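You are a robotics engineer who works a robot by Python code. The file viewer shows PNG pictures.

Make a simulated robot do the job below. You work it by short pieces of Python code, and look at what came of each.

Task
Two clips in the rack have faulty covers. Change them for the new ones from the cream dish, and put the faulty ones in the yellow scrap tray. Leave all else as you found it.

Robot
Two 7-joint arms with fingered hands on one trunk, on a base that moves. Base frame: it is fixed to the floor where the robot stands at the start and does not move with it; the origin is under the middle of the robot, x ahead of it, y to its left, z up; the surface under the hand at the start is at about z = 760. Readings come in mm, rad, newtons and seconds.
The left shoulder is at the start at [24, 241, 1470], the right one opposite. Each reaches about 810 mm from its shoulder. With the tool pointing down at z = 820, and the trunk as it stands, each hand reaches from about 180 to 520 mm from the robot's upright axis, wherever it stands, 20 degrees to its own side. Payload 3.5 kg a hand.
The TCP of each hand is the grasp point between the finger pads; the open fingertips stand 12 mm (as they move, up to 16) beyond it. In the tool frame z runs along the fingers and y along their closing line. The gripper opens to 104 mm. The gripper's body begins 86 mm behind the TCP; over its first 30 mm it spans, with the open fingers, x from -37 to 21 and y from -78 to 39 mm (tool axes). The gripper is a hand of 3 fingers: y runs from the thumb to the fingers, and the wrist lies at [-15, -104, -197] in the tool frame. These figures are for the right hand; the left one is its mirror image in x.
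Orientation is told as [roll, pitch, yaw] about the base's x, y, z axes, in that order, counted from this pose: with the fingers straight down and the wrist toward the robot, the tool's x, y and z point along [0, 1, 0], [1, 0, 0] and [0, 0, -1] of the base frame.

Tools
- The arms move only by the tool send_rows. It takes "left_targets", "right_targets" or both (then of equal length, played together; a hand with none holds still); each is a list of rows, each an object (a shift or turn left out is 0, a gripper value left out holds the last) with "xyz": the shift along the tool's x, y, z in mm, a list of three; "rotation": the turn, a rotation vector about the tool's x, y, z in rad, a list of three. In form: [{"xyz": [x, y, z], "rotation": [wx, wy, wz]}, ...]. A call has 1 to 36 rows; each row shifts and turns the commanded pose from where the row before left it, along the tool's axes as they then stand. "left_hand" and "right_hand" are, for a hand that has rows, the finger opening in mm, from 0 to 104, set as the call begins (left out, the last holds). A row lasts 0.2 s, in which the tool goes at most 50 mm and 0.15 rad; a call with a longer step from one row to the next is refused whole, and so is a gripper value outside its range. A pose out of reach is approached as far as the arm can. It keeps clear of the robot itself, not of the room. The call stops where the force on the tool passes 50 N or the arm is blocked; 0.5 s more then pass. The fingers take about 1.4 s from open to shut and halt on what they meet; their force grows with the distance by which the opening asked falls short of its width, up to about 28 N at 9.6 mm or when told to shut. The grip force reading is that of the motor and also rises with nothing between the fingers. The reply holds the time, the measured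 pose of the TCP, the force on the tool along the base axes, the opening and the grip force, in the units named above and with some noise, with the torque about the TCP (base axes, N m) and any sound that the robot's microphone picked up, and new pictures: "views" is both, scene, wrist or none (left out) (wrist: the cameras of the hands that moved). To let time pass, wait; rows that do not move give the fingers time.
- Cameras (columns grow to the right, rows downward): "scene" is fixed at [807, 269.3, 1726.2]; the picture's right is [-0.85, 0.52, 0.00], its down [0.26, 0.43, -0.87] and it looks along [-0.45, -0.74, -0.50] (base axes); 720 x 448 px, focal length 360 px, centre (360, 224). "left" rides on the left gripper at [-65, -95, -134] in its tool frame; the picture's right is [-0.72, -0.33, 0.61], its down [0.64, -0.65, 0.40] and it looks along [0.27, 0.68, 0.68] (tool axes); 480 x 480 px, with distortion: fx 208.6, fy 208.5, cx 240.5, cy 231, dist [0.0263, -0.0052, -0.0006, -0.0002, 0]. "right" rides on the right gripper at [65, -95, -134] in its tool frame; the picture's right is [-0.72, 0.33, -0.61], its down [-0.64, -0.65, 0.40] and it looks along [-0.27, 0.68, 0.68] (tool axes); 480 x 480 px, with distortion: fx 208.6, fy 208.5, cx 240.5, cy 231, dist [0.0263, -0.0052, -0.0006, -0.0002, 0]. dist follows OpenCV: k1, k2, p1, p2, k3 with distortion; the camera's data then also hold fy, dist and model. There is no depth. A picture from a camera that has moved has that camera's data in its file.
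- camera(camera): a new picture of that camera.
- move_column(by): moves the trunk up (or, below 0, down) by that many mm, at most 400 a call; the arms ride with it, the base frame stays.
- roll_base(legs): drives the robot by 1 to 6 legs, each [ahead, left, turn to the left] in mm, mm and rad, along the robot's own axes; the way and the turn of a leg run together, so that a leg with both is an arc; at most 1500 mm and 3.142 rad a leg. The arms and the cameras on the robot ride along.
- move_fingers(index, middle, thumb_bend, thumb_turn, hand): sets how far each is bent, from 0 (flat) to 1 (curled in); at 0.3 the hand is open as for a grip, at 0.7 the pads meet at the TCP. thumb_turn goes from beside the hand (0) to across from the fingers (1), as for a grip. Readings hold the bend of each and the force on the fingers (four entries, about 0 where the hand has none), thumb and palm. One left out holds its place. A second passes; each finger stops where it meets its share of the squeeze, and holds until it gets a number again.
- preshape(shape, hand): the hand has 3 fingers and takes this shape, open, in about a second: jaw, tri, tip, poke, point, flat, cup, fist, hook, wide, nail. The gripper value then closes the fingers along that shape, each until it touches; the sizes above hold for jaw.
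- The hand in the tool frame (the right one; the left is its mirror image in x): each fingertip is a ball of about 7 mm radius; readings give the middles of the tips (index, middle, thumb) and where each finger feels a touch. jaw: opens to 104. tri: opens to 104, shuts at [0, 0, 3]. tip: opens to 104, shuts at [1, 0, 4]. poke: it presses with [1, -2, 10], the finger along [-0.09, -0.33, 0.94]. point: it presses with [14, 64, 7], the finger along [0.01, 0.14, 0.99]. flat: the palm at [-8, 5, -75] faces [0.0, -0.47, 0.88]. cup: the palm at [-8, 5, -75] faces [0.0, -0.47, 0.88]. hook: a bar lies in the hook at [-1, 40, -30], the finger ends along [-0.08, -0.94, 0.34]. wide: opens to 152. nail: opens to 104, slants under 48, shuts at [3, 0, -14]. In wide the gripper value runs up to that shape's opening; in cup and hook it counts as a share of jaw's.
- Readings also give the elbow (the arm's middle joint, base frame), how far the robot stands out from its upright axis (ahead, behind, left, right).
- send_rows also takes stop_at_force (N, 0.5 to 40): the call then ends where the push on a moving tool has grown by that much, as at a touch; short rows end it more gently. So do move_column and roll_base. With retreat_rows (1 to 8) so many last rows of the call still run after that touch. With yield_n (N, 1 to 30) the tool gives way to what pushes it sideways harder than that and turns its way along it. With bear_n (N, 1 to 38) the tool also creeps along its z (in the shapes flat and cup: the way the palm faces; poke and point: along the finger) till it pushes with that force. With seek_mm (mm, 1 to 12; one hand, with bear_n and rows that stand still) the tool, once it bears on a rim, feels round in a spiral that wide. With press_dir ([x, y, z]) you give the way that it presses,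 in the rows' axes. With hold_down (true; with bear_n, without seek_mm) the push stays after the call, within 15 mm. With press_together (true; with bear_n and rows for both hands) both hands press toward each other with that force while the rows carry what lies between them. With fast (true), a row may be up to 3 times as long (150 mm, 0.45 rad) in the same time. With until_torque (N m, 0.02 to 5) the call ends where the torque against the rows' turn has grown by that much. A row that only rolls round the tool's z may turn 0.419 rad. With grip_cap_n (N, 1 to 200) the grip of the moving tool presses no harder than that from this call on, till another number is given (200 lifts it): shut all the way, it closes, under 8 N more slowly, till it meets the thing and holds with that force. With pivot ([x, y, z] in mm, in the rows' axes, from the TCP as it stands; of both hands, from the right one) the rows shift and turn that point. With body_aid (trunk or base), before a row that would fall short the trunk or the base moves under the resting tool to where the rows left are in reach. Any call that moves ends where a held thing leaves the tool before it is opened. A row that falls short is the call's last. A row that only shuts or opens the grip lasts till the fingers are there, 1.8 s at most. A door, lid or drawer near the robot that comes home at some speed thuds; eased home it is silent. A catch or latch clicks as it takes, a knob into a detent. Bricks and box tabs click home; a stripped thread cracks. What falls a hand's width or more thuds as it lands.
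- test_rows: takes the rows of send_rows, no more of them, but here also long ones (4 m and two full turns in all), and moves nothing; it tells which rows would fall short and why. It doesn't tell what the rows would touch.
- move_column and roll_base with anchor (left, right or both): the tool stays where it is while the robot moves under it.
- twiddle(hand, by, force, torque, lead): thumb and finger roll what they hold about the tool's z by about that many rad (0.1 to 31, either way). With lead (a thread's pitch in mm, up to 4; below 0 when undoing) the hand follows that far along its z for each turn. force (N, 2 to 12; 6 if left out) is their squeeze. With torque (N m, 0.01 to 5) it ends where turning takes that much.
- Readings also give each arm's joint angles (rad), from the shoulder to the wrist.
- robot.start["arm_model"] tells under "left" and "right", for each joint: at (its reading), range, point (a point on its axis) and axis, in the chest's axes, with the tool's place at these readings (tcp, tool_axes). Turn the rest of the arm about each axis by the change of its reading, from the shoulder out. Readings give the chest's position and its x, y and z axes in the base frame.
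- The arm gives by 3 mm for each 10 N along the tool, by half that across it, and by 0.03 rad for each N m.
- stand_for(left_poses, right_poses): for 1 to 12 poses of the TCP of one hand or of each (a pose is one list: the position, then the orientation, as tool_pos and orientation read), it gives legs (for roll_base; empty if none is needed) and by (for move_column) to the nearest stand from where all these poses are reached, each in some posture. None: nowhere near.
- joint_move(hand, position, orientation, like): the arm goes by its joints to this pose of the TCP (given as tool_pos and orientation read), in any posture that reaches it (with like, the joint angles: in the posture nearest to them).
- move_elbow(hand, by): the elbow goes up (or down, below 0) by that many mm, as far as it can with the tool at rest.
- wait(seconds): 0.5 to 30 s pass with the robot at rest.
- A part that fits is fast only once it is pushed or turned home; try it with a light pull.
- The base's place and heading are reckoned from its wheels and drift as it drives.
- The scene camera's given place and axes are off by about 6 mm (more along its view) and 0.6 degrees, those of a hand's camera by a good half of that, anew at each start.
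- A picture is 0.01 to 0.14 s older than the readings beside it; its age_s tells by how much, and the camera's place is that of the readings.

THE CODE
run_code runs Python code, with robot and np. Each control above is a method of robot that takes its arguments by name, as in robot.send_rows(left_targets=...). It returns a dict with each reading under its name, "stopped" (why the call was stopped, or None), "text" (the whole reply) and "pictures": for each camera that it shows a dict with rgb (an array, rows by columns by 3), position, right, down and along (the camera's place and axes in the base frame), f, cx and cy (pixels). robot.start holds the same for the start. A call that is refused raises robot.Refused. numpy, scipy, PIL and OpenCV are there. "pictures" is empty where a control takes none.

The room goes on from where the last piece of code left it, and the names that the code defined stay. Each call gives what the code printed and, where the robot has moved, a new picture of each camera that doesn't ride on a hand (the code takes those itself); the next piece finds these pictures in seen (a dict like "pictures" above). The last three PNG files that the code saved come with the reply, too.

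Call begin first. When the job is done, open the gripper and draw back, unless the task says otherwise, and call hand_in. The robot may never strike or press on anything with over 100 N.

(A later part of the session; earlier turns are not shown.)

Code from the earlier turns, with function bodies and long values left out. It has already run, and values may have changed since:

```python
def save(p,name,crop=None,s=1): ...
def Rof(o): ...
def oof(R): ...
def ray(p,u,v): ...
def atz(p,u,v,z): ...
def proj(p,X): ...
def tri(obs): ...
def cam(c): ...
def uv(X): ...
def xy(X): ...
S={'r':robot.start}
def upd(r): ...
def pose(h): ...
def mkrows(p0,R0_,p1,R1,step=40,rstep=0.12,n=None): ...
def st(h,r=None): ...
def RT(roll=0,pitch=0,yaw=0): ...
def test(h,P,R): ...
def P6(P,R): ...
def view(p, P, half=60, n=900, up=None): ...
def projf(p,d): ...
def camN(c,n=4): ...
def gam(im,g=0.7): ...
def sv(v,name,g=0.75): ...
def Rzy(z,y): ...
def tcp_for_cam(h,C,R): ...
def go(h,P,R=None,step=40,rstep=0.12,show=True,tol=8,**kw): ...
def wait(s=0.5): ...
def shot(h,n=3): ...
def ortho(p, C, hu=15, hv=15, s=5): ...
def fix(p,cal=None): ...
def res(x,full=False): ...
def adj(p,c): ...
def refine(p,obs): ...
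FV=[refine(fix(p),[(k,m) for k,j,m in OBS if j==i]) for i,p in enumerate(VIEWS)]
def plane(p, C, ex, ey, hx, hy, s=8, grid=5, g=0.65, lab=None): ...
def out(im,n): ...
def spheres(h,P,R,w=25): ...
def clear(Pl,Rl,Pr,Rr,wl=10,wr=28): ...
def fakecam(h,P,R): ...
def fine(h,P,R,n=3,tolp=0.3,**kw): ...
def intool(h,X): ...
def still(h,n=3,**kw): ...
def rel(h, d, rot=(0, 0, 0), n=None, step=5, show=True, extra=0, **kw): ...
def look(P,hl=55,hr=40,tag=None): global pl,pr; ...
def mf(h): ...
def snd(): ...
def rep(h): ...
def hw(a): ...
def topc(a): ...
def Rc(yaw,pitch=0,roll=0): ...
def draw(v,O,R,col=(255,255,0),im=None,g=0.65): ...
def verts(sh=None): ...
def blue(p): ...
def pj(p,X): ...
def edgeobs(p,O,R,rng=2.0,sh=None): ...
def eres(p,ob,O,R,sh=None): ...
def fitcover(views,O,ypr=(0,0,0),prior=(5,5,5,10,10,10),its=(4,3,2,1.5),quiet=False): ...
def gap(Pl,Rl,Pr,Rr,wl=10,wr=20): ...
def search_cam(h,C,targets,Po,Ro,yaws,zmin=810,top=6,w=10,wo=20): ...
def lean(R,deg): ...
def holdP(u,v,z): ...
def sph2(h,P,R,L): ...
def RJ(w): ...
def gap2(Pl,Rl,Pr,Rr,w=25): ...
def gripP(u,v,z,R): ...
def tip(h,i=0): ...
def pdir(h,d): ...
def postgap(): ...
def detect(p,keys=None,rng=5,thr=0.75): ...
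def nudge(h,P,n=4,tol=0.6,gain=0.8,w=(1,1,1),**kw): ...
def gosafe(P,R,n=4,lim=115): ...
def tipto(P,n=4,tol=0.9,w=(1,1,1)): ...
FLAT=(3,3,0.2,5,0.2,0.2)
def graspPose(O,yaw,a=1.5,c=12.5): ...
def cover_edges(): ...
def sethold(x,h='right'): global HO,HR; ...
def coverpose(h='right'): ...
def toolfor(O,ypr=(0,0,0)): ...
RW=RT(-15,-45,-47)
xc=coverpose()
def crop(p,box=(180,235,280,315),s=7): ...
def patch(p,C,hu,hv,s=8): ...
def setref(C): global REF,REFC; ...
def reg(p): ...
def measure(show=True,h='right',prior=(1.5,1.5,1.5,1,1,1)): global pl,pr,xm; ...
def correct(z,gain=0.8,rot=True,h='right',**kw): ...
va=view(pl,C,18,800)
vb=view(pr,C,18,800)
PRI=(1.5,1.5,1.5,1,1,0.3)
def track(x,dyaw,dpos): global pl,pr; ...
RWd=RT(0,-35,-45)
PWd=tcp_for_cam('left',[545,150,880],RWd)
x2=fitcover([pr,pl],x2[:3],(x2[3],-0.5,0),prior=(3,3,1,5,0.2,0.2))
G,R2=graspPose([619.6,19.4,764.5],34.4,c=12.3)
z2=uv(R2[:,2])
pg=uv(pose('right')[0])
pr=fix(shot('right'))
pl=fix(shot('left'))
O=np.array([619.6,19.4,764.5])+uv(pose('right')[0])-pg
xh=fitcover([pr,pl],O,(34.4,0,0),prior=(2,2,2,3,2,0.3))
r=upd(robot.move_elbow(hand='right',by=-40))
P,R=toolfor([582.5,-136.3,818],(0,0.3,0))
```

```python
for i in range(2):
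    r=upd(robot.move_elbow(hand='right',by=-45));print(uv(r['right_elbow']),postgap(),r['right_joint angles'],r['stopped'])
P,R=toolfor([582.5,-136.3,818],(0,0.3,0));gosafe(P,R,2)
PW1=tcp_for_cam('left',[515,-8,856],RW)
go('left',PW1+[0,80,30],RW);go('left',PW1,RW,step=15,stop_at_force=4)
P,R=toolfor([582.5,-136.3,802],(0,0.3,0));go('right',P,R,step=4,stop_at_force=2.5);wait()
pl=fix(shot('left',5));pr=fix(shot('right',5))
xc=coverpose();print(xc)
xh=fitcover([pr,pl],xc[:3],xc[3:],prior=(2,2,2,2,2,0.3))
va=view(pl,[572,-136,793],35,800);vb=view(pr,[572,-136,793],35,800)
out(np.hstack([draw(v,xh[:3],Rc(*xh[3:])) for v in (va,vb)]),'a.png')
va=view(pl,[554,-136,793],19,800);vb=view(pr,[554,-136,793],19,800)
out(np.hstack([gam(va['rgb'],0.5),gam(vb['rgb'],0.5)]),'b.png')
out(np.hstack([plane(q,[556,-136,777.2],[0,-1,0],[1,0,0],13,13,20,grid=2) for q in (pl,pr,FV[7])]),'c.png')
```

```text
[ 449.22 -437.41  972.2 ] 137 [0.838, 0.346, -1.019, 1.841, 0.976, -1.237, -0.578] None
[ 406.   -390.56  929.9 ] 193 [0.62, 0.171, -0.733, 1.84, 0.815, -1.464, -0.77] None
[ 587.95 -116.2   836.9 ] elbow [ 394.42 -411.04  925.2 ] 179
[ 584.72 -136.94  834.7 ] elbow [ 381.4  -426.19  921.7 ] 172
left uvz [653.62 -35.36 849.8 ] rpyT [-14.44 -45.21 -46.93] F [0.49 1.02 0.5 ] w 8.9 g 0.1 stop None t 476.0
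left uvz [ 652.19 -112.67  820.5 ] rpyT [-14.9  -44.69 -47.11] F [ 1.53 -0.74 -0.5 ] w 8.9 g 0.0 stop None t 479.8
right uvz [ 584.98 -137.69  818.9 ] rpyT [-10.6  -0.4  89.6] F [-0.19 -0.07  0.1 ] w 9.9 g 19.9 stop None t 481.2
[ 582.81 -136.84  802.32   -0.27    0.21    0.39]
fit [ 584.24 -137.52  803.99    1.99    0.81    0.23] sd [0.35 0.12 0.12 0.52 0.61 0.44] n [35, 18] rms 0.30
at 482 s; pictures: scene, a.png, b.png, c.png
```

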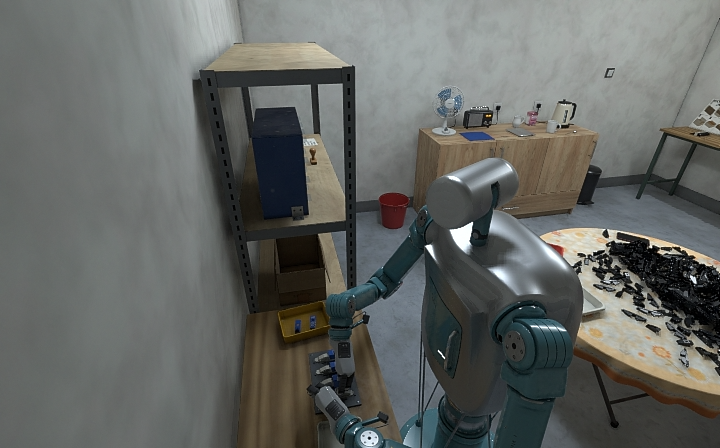

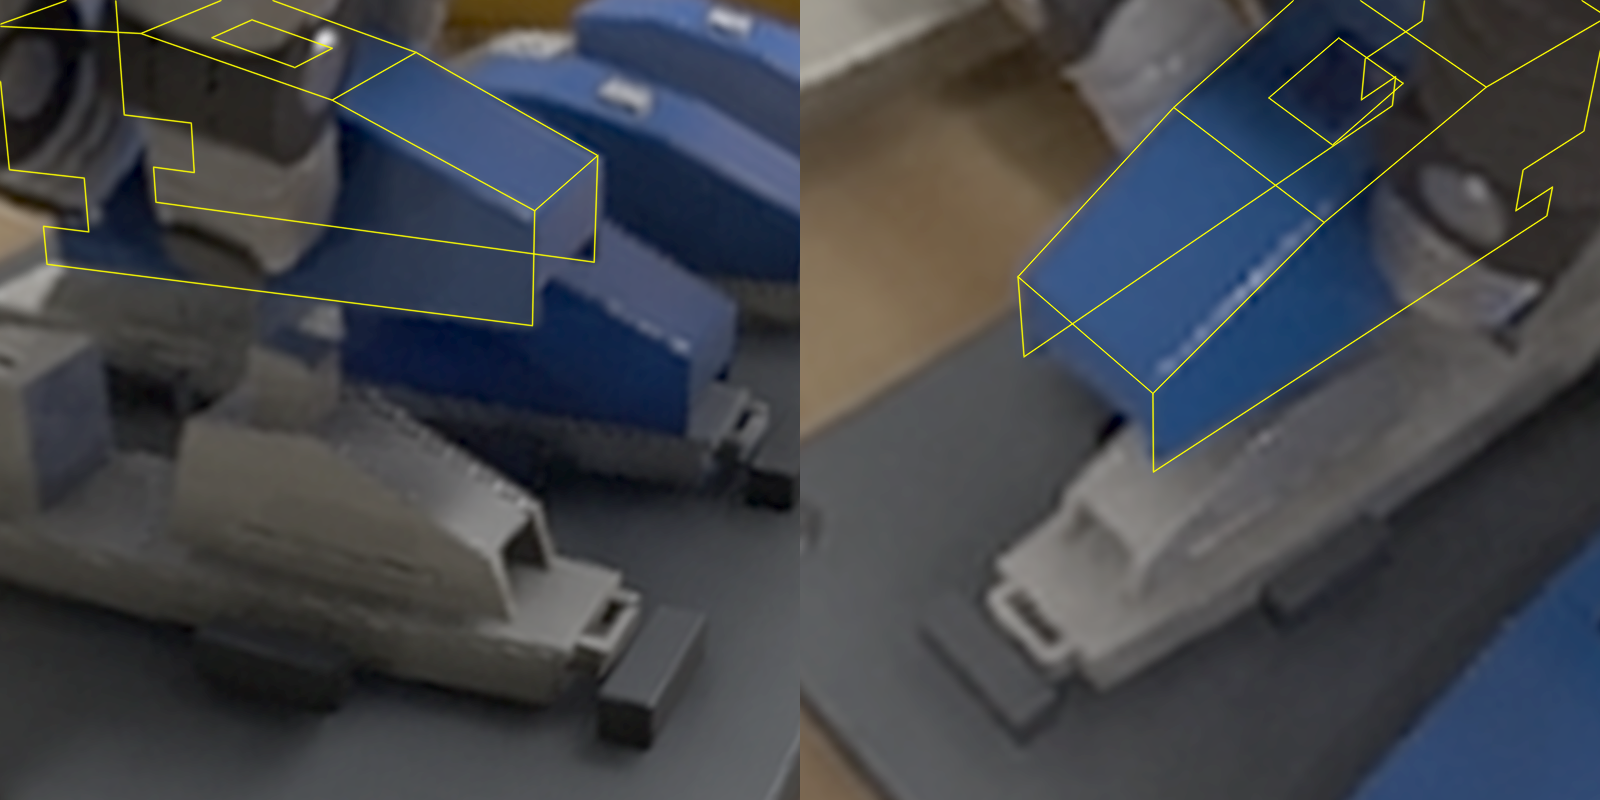

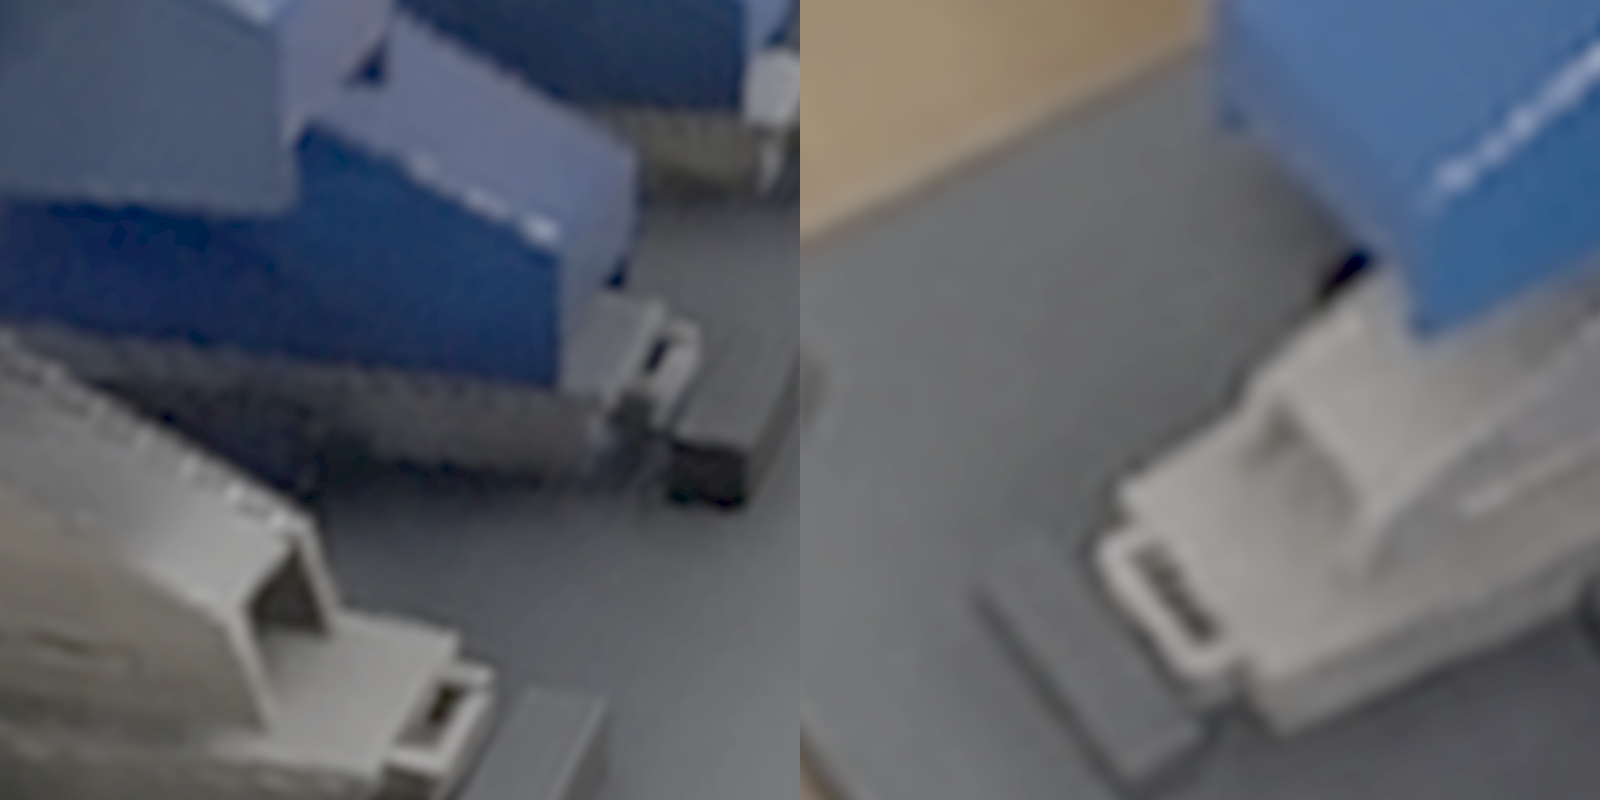

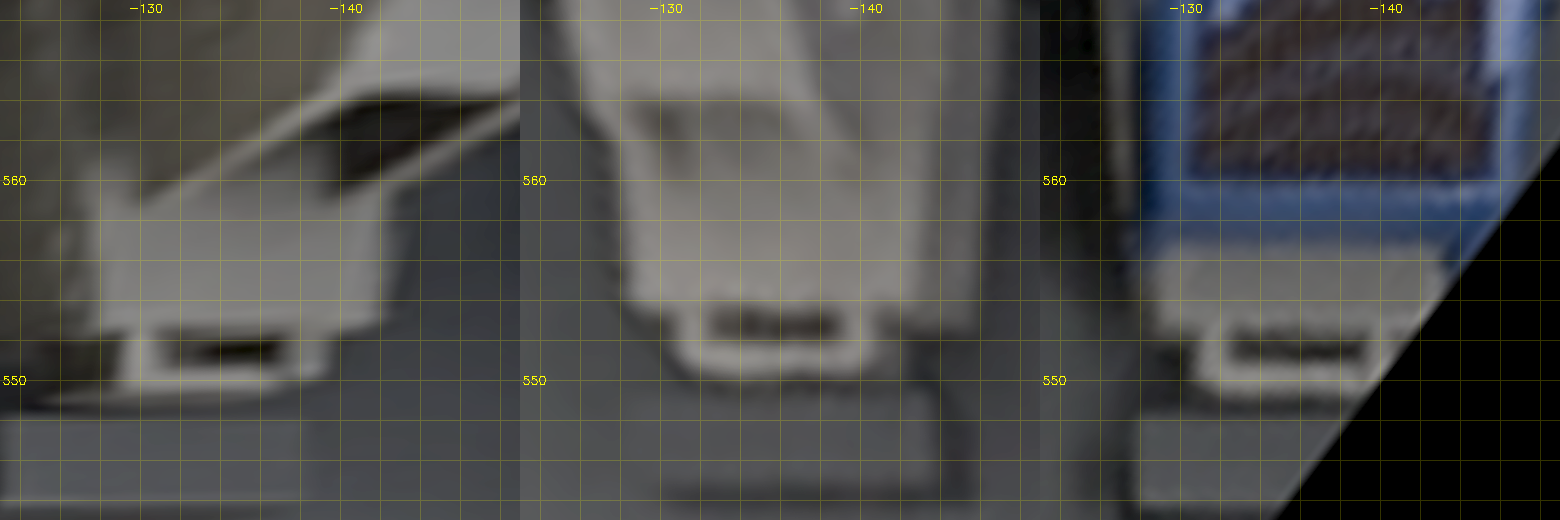

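```python
TG=np.array([582.7,-135.5,777.0]);setref([552,-135.3,776.8]);sethold(np.array(list(xh[:3])+[1.0,0.5,0.3]))
xm=xh.copy();correct(797,rot=False,stop_at_force=2);print(S['r']['stopped']);measure(False,prior=PRI)
correct(791,rot=False,stop_at_force=2);print(S['r']['stopped']);measure(prior=PRI)
```

```text
in hand [ 3.4   0.19 14.43]
None
by arm [ 583.41 -137.28  797.19    1.      0.5     0.3 ] seen [ 584.3  -136.08  796.53    0.01    0.46    0.24] reg L [-0. -0.] 1.00 R [-1.38 -0.75] 0.97 F [-0.03 -0.12 -0.03]
None
by arm [ 581.66 -136.52  791.99    1.      0.5     0.3 ] seen [ 583.26 -135.71  791.7    -0.61    0.31    0.25] reg L [-0. -0.] 1.00 R [-0.88 -2.  ] 0.97 F [ 0.26 -0.42 -0.19]
at 485 s; pictures: scene, a.png
```

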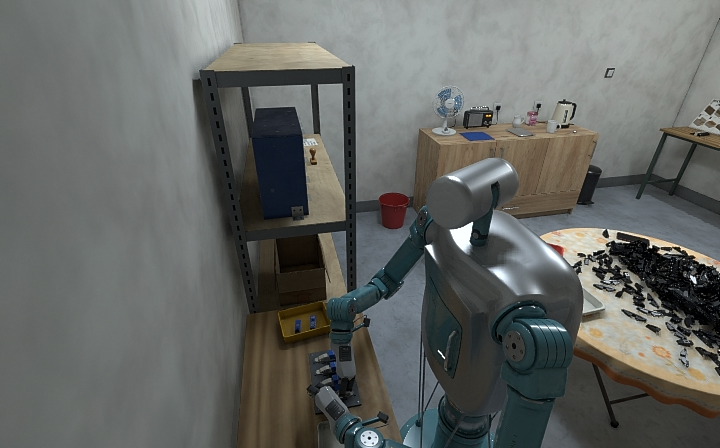

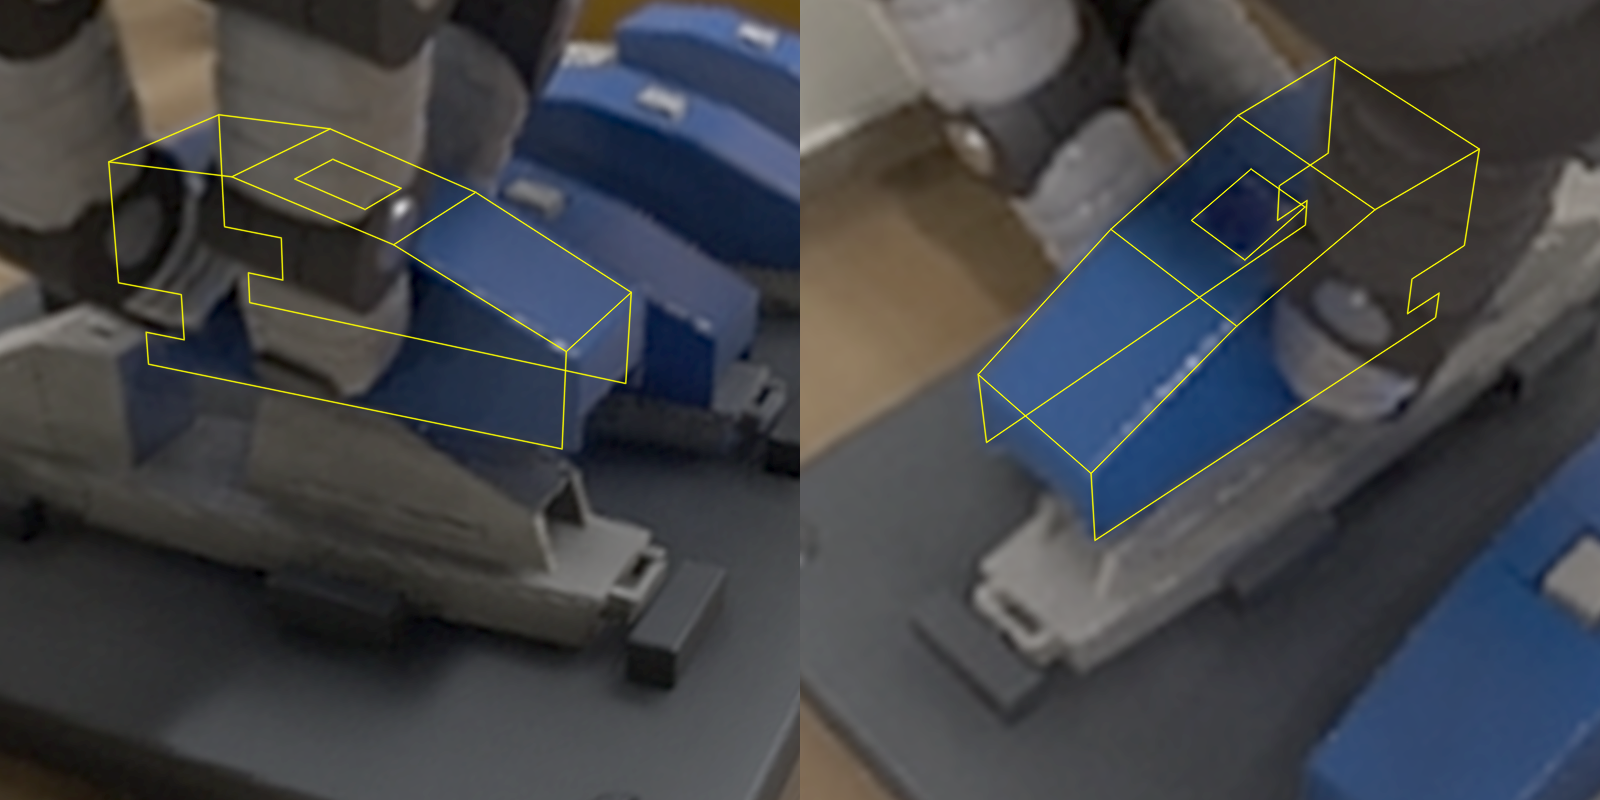

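```python
correct(786,rot=False,gain=0.7,stop_at_force=2);print(S['r']['stopped']);measure(False,prior=PRI)
correct(782,rot=False,gain=0.7,stop_at_force=2.5);print(S['r']['stopped']);measure(False,prior=PRI)
snapped=False
for i in range(8):
    d=np.clip((TG-xm[:3])*0.5,-0.8,0.8);d[2]=-1
    rel('right',d,extra=3,show=False);rep('right')
    if snd():snapped=True;print('SOUND',snd())
    measure(False,prior=PRI)
    if snapped or mf('right')[2]>3.5:break
measure(prior=PRI);print(S['r'].get('right_touch'))
```

```text
None
by arm [ 582.18 -135.28  785.39    1.      0.5     0.3 ] seen [ 582.17 -135.24  785.53    1.19    0.58    0.27] reg L [-0. -0.] 0.99 R [-1.88 -0.88] 0.96 F [ 0.41  0.25 -0.05]
None
by arm [ 582.74 -134.76  780.89    1.      0.5     0.3 ] seen [ 583.07 -134.9   782.06    0.67    0.38    0.28] reg L [-0. -0.] 0.99 R [-0.12 -0.88] 0.95 F [-0.3   0.34 -0.05]
[ 583.78 -137.27  795.2 ] [-10.6   -0.4   89.49] F [ 0.01 -0.02 -0.17] Tq [ 0.02 -0.05  0.  ] w 9.9 g 19.6 None []
by arm [ 583.09 -136.97  780.39    1.      0.5     0.3 ] seen [ 582.36 -135.54  780.91    0.55    0.96    0.3 ] reg L [-0.12 -0.75] 0.96 R [-1.5  -2.88] 0.96 F [0.05 0.28 0.09]
[ 583.93 -136.79  794.7 ] [-10.6   -0.4   89.49] F [ 0.22  0.15 -0.23] Tq [0.02 0.02 0.01] w 9.9 g 19.7 None []
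by arm [ 582.11 -136.57  780.39    1.      0.5     0.3 ] seen [ 582.78 -134.58  779.7     2.27    2.74    0.27] reg L [-0.12 -0.75] 0.97 R [-0.25 -1.12] 0.95 F [-0.14  0.05 -0.04]
[ 582.16 -137.2   794.2 ] [-10.6   -0.4   89.49] F [ 0.08 -0.12 -0.16] Tq [ 0.   -0.01  0.01] w 9.9 g 20.1 None []
by arm [ 581.48 -136.9   779.49    1.      0.5     0.3 ] seen [ 582.76 -134.67  778.85    1.7     2.17    0.24] reg L [-0.12 -0.75] 0.95 R [-1.25 -1.38] 0.95 F [0.24 0.07 0.12]
[ 581.86 -138.15  793.2 ] [-10.6   -0.4   89.49] F [0.21 0.71 0.47] Tq [0.   0.   0.01] w 9.9 g 19.9 None []
by arm [ 581.27 -137.82  778.39    1.      0.5     0.3 ] seen [ 583.39 -134.47  777.02    1.32    1.2     0.28] reg L [-0.12 -1.5 ] 0.91 R [-1.38 -2.25] 0.94 F [0.25 0.95 0.21]
[ 582.51 -136.97  791.7 ] [-10.6   -0.4   89.49] F [0.21 0.64 0.42] Tq [ 0.01 -0.05  0.01] w 9.9 g 19.5 None []
by arm [ 581.82 -136.67  776.89    1.      0.5     0.3 ] seen [ 583.09 -134.85  776.77    1.5     1.72    0.31] reg L [-0.25 -1.5 ] 0.89 R [-1.25 -1.38] 0.93 F [0.01 0.71 0.45]
[ 582.41 -137.    791.3 ] [-10.71  -0.4   89.49] F [0.25 2.1  2.19] Tq [ 0.02  0.01 -0.01] w 9.9 g 20.2 None []
by arm [ 581.73 -136.61  776.49    1.      0.39    0.3 ] seen [ 582.98 -134.95  776.83    1.38    0.96    0.34] reg L [-0.38 -1.25] 0.91 R [-1.38 -1.5 ] 0.94 F [0.21 1.64 2.6 ]
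[ 582.75 -136.14  793.2 ] [-10.71  -0.57  89.6 ] F [1.4  4.2  2.82] Tq [ 0.03 -0.04 -0.02] w 9.9 g 19.7 None ['heard: snap']
SOUND ['heard: snap']
by arm [ 581.84 -136.    778.29    1.11    0.38    0.47] seen [ 583.46 -134.95  776.98   -1.47    0.42    0.54] reg L [-1.12 -0.38] 0.94 R [-2.25 -1.5 ] 0.96 F [1.41 4.72 2.89]
by arm [ 582.19 -135.77  778.39    1.      0.38    0.47] seen [ 583.41 -134.7   776.95   -0.8     0.4     0.58] reg L [-1.25 -0.5 ] 0.92 R [-2.38 -1.75] 0.95 F [1.67 4.53 3.32]
[[7.5, 9.8, 4.3], [-11.5, 9.0, 3.7], [0.1, -10.2, 2.8]]
at 499 s; pictures: scene, a.png
```

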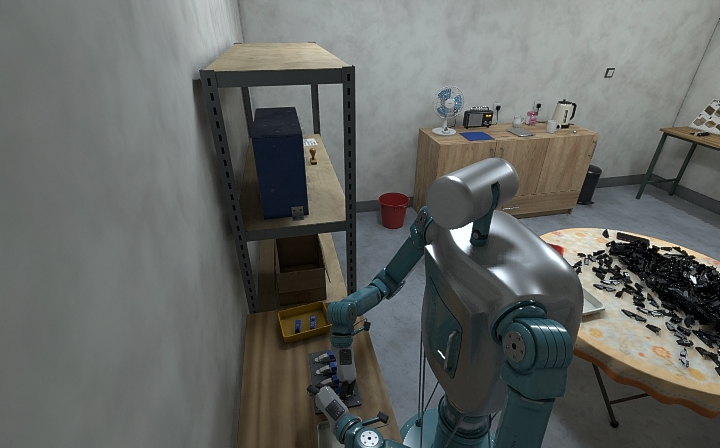

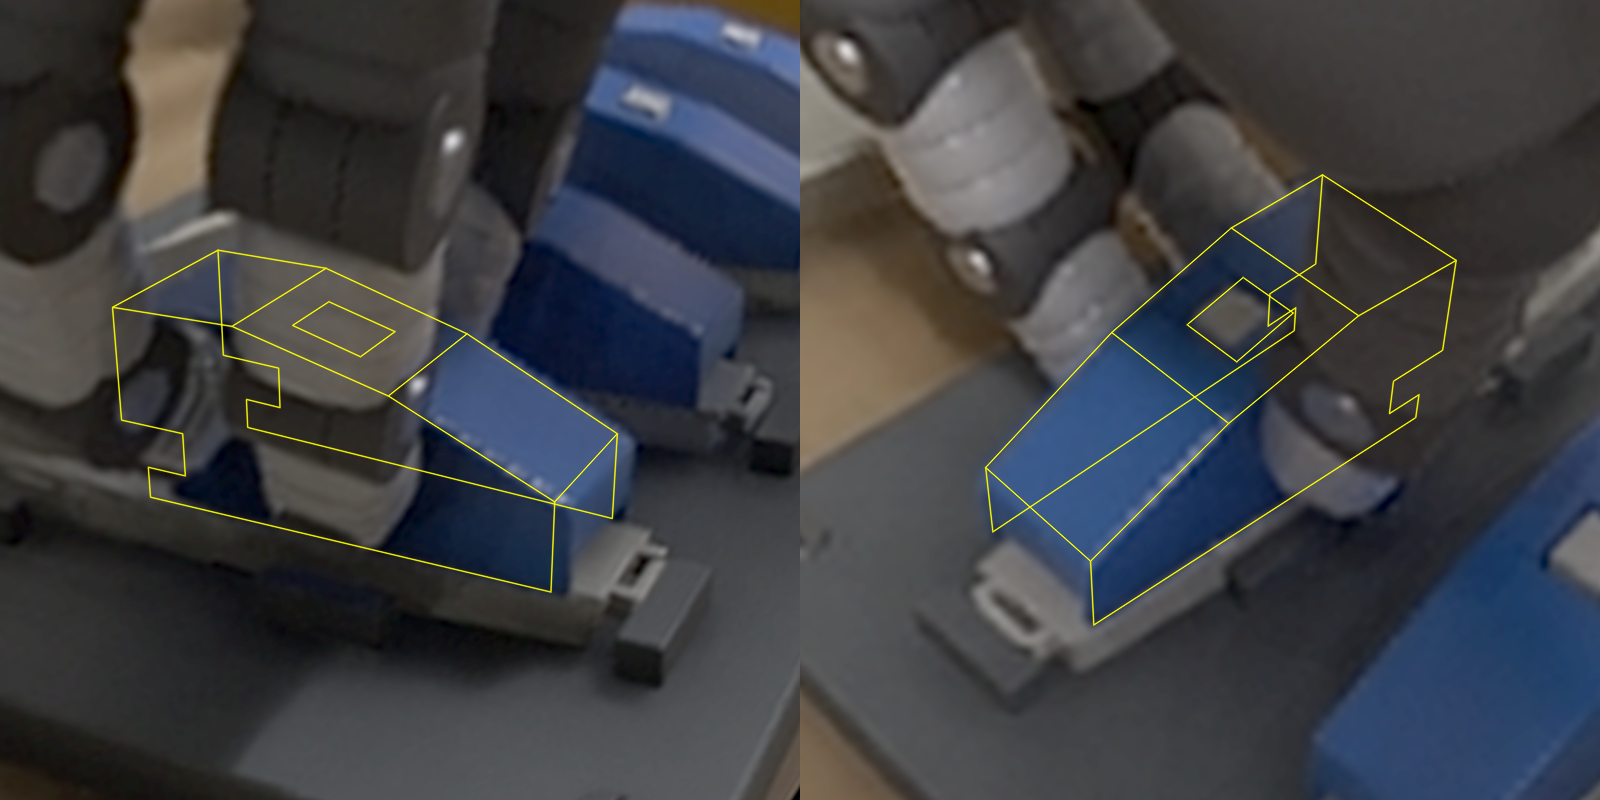

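```python
for i in range(4):
    f=mf('right')
    if abs(f[1])<1.0:break
    rel('right',[np.clip(f[0]*0.3,-1,1),np.clip(f[1]*0.3,-1,1),0],extra=3,show=False);rep('right')
n=0
for i in range(6):
    rel('right',[0,0,-1],extra=3,show=False);rep('right');n+=1
    if mf('right')[2]>9:break
look(TG+[0,0,8],45,40,'a');z0=pose('right')[0][2]
for i in range(12):
    rel('right',[0,0,1],extra=2,show=False);rep('right')
    if pose('right')[0][2]>z0+3.5 and mf('right')[2]<0.8:break
look(TG+[0,0,8],45,40,'b')
```

```text
[ 583.13 -136.01  793.2 ] [-10.71  -0.57  89.49] F [0.34 3.94 2.23] Tq [ 0.06 -0.01 -0.04] w 10.1 g 20.0 None []
[ 583.35 -136.36  790.3 ] [-10.71  -0.46  89.49] F [0.46 1.47 4.  ] Tq [ 0.02 -0.03  0.02] w 10.4 g 19.9 None []
[ 583.19 -136.2   790.3 ] [-10.71  -0.4   89.49] F [0.23 0.82 3.19] Tq [ 0.02 -0.05 -0.01] w 10.5 g 20.1 None []
[ 583.13 -136.33  790.2 ] [-10.71  -0.46  89.49] F [0.45 1.72 4.54] Tq [ 0.07 -0.03 -0.01] w 10.5 g 19.9 None []
[ 583.32 -136.26  790.  ] [-10.71  -0.46  89.6 ] F [-0.7   2.11  5.94] Tq [-0.04 -0.03 -0.05] w 10.5 g 20.4 None []
[ 583.04 -136.36  791.2 ] [-10.77  -0.52  89.49] F [0.15 1.74 8.01] Tq [-0.04  0.02 -0.04] w 10.7 g 20.1 None []
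[ 582.91 -136.3   791.1 ] [-10.77  -0.52  89.49] F [-0.13  1.42  8.19] Tq [-0.01 -0.03 -0.02] w 10.7 g 20.1 None []
[ 583.03 -136.05  790.7 ] [-10.83  -0.63  89.49] F [-1.06  1.12 10.14] Tq [-0.03 -0.   -0.01] w 10.8 g 20.1 None []
[ 582.01 -135.55  790.4 ] [-10.77  -0.52  89.6 ] F [-1.16  0.54  8.58] Tq [-0.03 -0.02  0.01] w 10.8 g 20.0 None []
[ 582.17 -135.71  790.5 ] [-10.71  -0.46  89.66] F [-0.66  1.28  6.73] Tq [ 0.01 -0.02  0.01] w 10.8 g 19.4 None []
[ 582.58 -135.67  790.6 ] [-10.71  -0.4   89.66] F [-0.75  0.53  5.33] Tq [ 0.01  0.01 -0.01] w 10.8 g 20.2 None []
[ 581.69 -135.24  789.5 ] [-10.71  -0.4   89.66] F [-0.51  0.4   4.8 ] Tq [ 0.    0.   -0.04] w 10.8 g 20.2 None []
[ 581.47 -135.53  789.7 ] [-10.71  -0.4   89.54] F [0.21 2.24 2.77] Tq [ 0.06  0.03 -0.05] w 11.4 g 19.6 None []
[ 582.07 -135.43  789.9 ] [-10.6   -0.4   89.54] F [-0.87  1.4   0.4 ] Tq [ 0.02 -0.    0.01] w 11.4 g 20.2 None []
[ 584.18 -136.6   790.8 ] [-10.6   -0.4   89.54] F [ 0.06  0.96 -1.  ] Tq [0.03 0.02 0.  ] w 11.4 g 20.6 None []
[ 583.84 -135.34  791.8 ] [-10.6   -0.4   89.54] F [ 0.24  1.35 -0.73] Tq [0.03 0.02 0.  ] w 11.0 g 20.0 None []
[ 582.61 -135.13  794.  ] [-10.6   -0.4   89.54] F [-0.29  0.89 -0.29] Tq [ 0.06 -0.04  0.01] w 11.0 g 20.2 None []
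[ 584.21 -136.69  794.3 ] [-10.6   -0.4   89.54] F [ 0.24  0.29 -0.71] Tq [-0.02  0.    0.01] w 11.0 g 20.2 None []
at 514 s; pictures: scene, a.png, b.png
```

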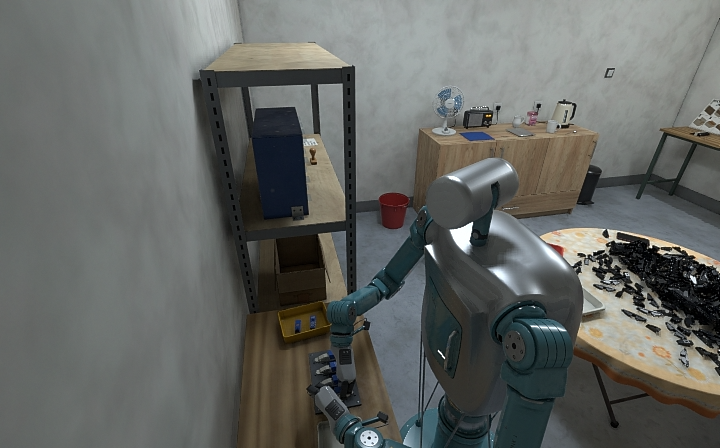

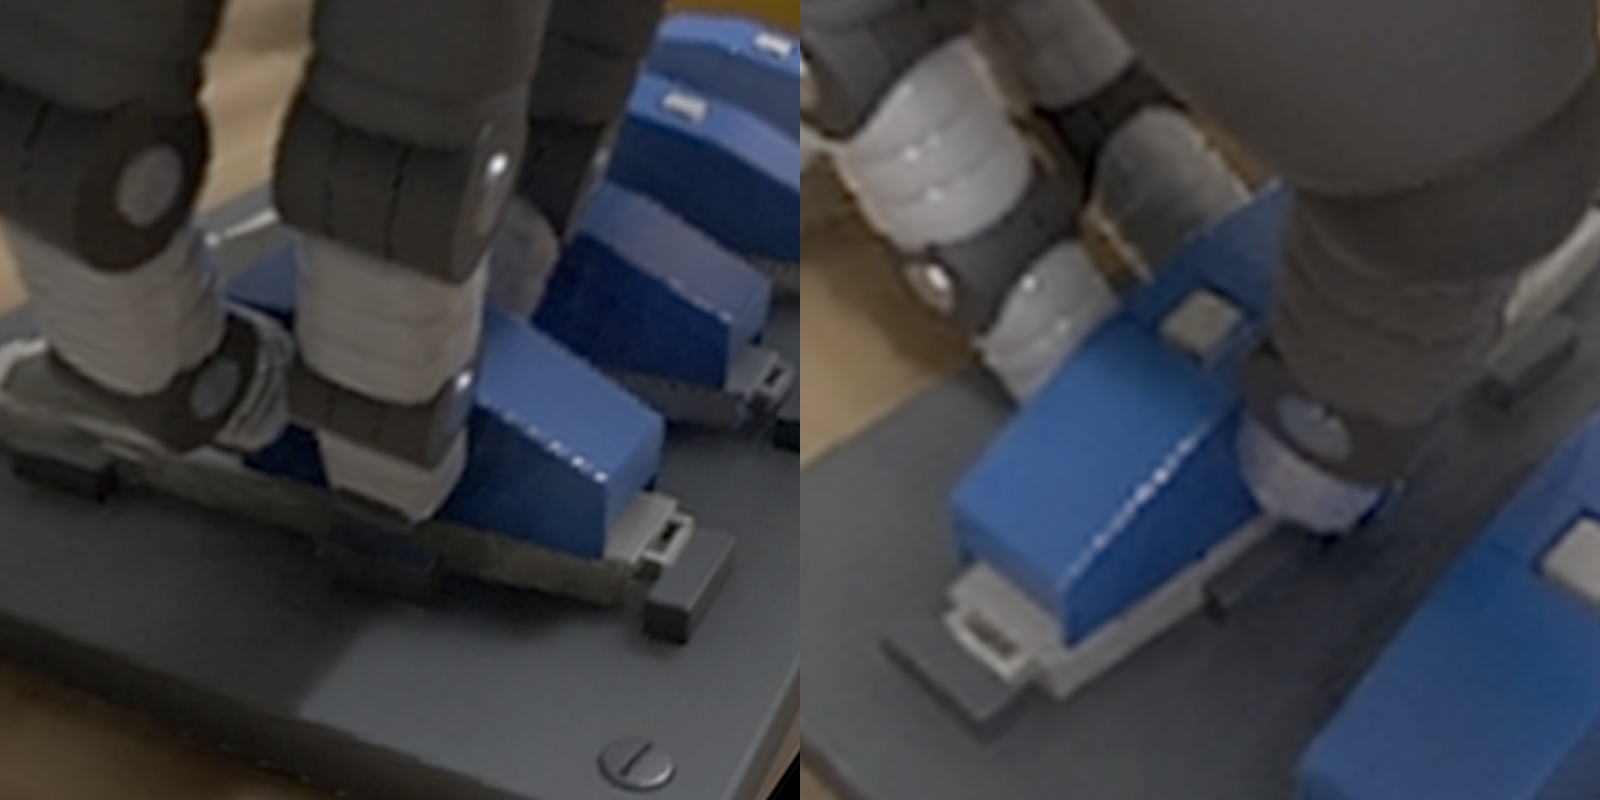

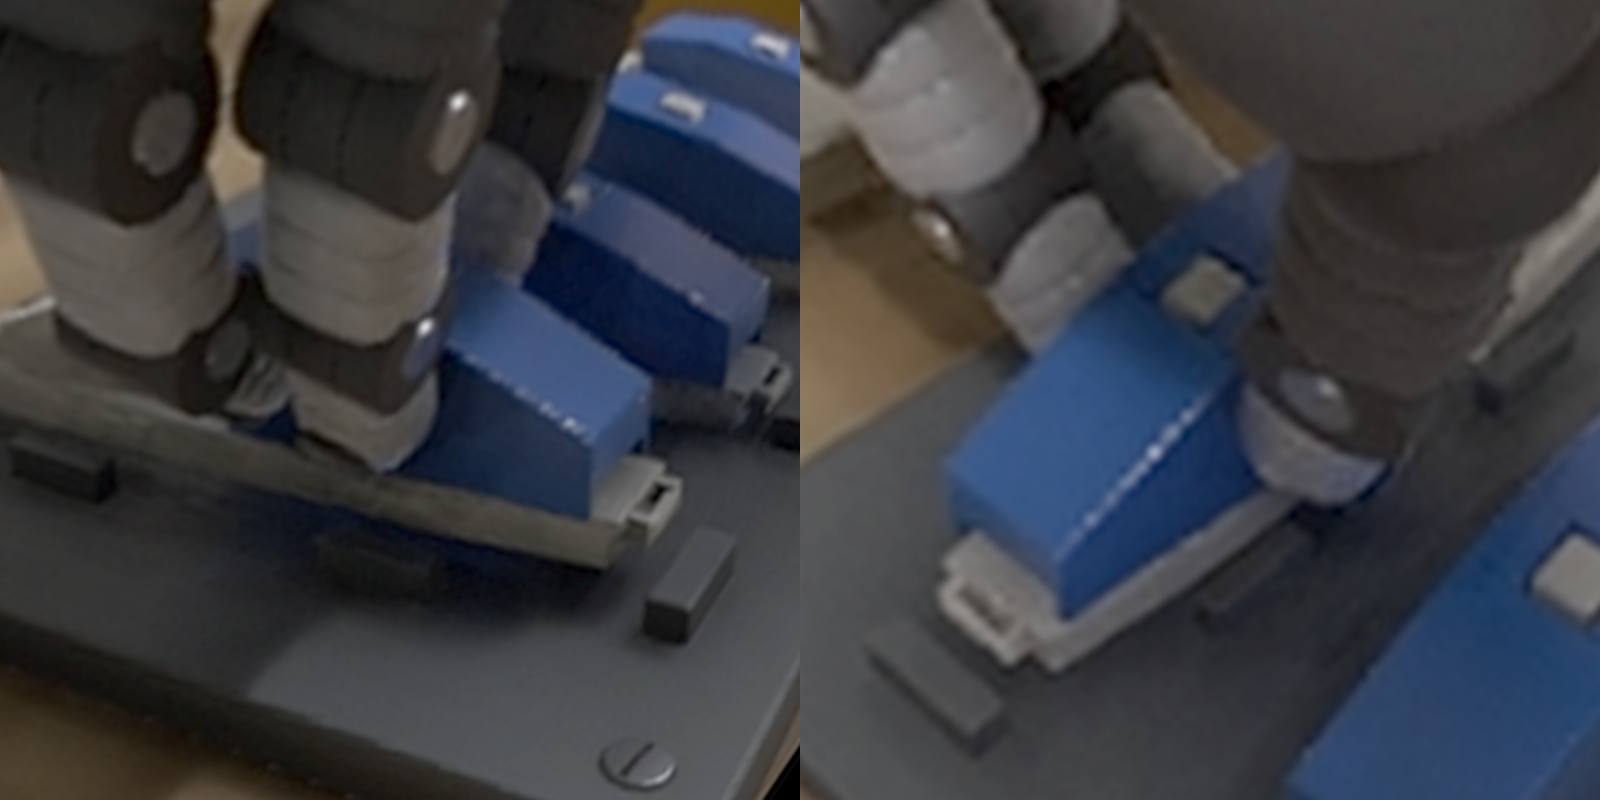

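```python
rel('right',[-0.8,0.8,-1],extra=3,show=False);rep('right')
for i in range(8):
    f=mf('right')
    rel('right',[0,np.clip(f[1]*0.3,-0.5,0.5) if abs(f[1])>0.6 else 0,-1],extra=3,show=False);rep('right')
    if mf('right')[2]>3:break
look(TG+[0,0,8],45,40,'a')
```

```text
[ 582.87 -135.89  794.7 ] [-10.6   -0.4   89.54] F [-0.02 -0.29 -0.13] Tq [-0.   -0.02  0.01] w 11.0 g 19.8 None []
[ 582.73 -135.2   792.5 ] [-10.6   -0.4   89.54] F [ 0.09  0.02 -0.01] Tq [-0.01  0.01 -0.03] w 11.0 g 20.3 None []
[ 581.92 -135.59  791.9 ] [-10.6   -0.4   89.54] F [-0.32 -0.03  0.11] Tq [ 0.   -0.01 -0.02] w 11.0 g 19.9 None []
[ 581.88 -135.18  789.7 ] [-10.6   -0.4   89.54] F [-0.22  0.15 -0.21] Tq [-0.02 -0.05  0.01] w 10.3 g 20.4 None []
[ 581.88 -135.18  789.2 ] [-10.71  -0.4   89.54] F [0.07 0.19 1.27] Tq [-0.03 -0.01 -0.02] w 10.3 g 19.9 None []
[ 581.15 -134.9   790.5 ] [-10.71  -0.4   89.54] F [-0.04 -0.07  2.18] Tq [-0.01  0.04  0.  ] w 10.6 g 19.8 None []
[ 581.14 -134.59  790.3 ] [-10.71  -0.46  89.54] F [ 0.45 -0.45  5.08] Tq [-0.01 -0.    0.03] w 11.1 g 19.4 None []
at 520 s; pictures: scene, a.png
```

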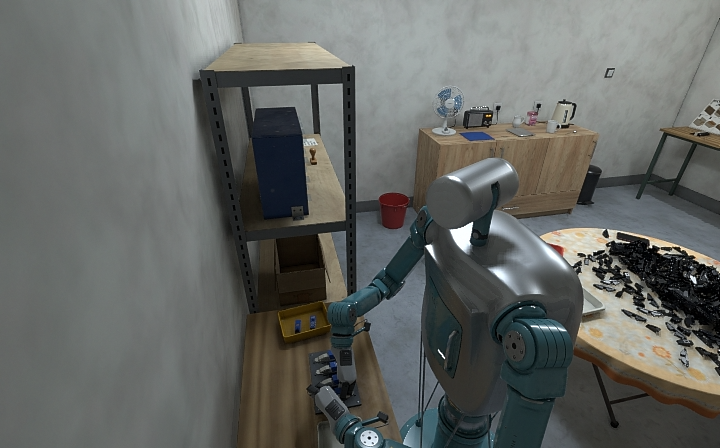

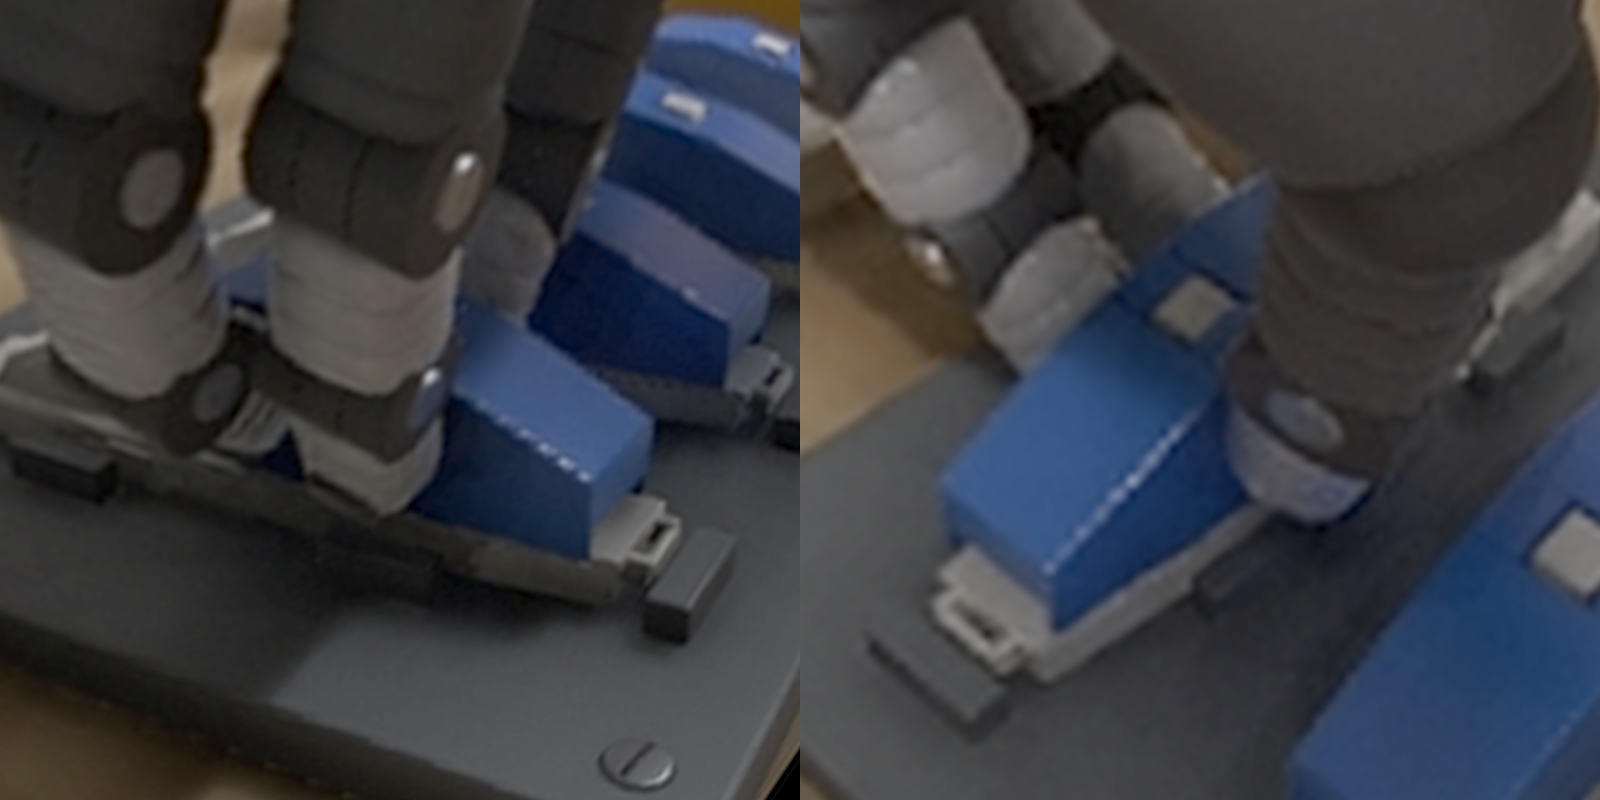

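```python
rel('right',[0,0,1.5],extra=2,show=False);rep('right')
still('right',5,right_hand=24);rep('right');print(S['r'].get('right_touch'))
rel('right',[0,0,16],step=2,stop_at_force=2.5)
rel('right',[-10,0,40],step=10)
gosafe([590,-215,855],RT(0,0,40),2);wait()
pr=fix(shot('right',5));pl=fix(shot('left',5))
sv(view(pl,[590,-165,785],75,1100),'a.png',0.6)
out(plane(pr,[595,-205,790],[0,-1,0],[1,0,0],110,65,6,grid=0),'b.png')
for q in (pl,pr): print([(k,d[:2].round(1).tolist(),round(mx,2)) for k,d,mx,m in detect(q)])
for v in (-136,-182,-228,-274): fitcover([pr,pl],[582.4,v,776.6],(0,0,0),prior=(2,2,2,2,1,1))
```

```text
[ 581.05 -134.62  790.4 ] [-10.71  -0.4   89.54] F [ 0.33 -0.06  3.05] Tq [ 0.04 -0.03  0.05] w 11.1 g 19.6 None []
[ 582.29 -135.14  789.4 ] [-10.6   -0.4   89.54] F [-0.02 -0.16  0.99] Tq [0. 0. 0.] w 21.6 g 0.1 None []
None
right uvz [ 582.96 -135.22  804.8 ] rpyT [-10.6   -0.4   89.54] F [0.06 0.13 0.3 ] w 21.6 g 0.1 stop None t 524.5
right uvz [ 573.21 -134.93  846.6 ] rpyT [-10.71  -0.4   89.54] F [-0.33 -1.18  0.3 ] w 21.6 g 0.1 stop None t 525.9
[ 580.76 -174.35  848.8 ] elbow [ 352.11 -438.46  915.6 ] 180
[ 589.1 -217.2  856.3] elbow [ 328.53 -433.48  903.  ] 197
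[('s1', [1.0, -1.4], 0.83), ('s2', [1.4, -1.2], 0.78)]
[('s1', [-0.2, 1.8], 0.94), ('s2', [0.2, 2.8], 0.97), ('s3', [0.6, 1.6], 0.97), ('s4', [-0.4, 1.6], 0.94), ('nr', [-0.0, 1.6], 0.78)]
fit [ 582.   -134.65  777.     -1.08   -0.52    1.78] sd [0.16 0.16 0.07 0.47 0.32 0.74] n [39, 53] rms 0.23
fit [ 582.08 -178.14  777.46    1.3    -1.53    4.86] sd [0.15 0.12 0.16 0.4  0.51 0.61] n [42, 19] rms 0.36
fit [ 582.18 -226.46  777.56    2.     -0.63    0.55] sd [0.21 0.1  0.16 0.33 0.48 0.44] n [43, 14] rms 0.24
fit [ 582.33 -274.83  776.63   -1.79   -1.7    -8.32] sd [0.18 0.33 0.17 0.59 0.79 0.98] n [36, 25] rms 0.52
at 529 s; pictures: scene, a.png, b.png
```

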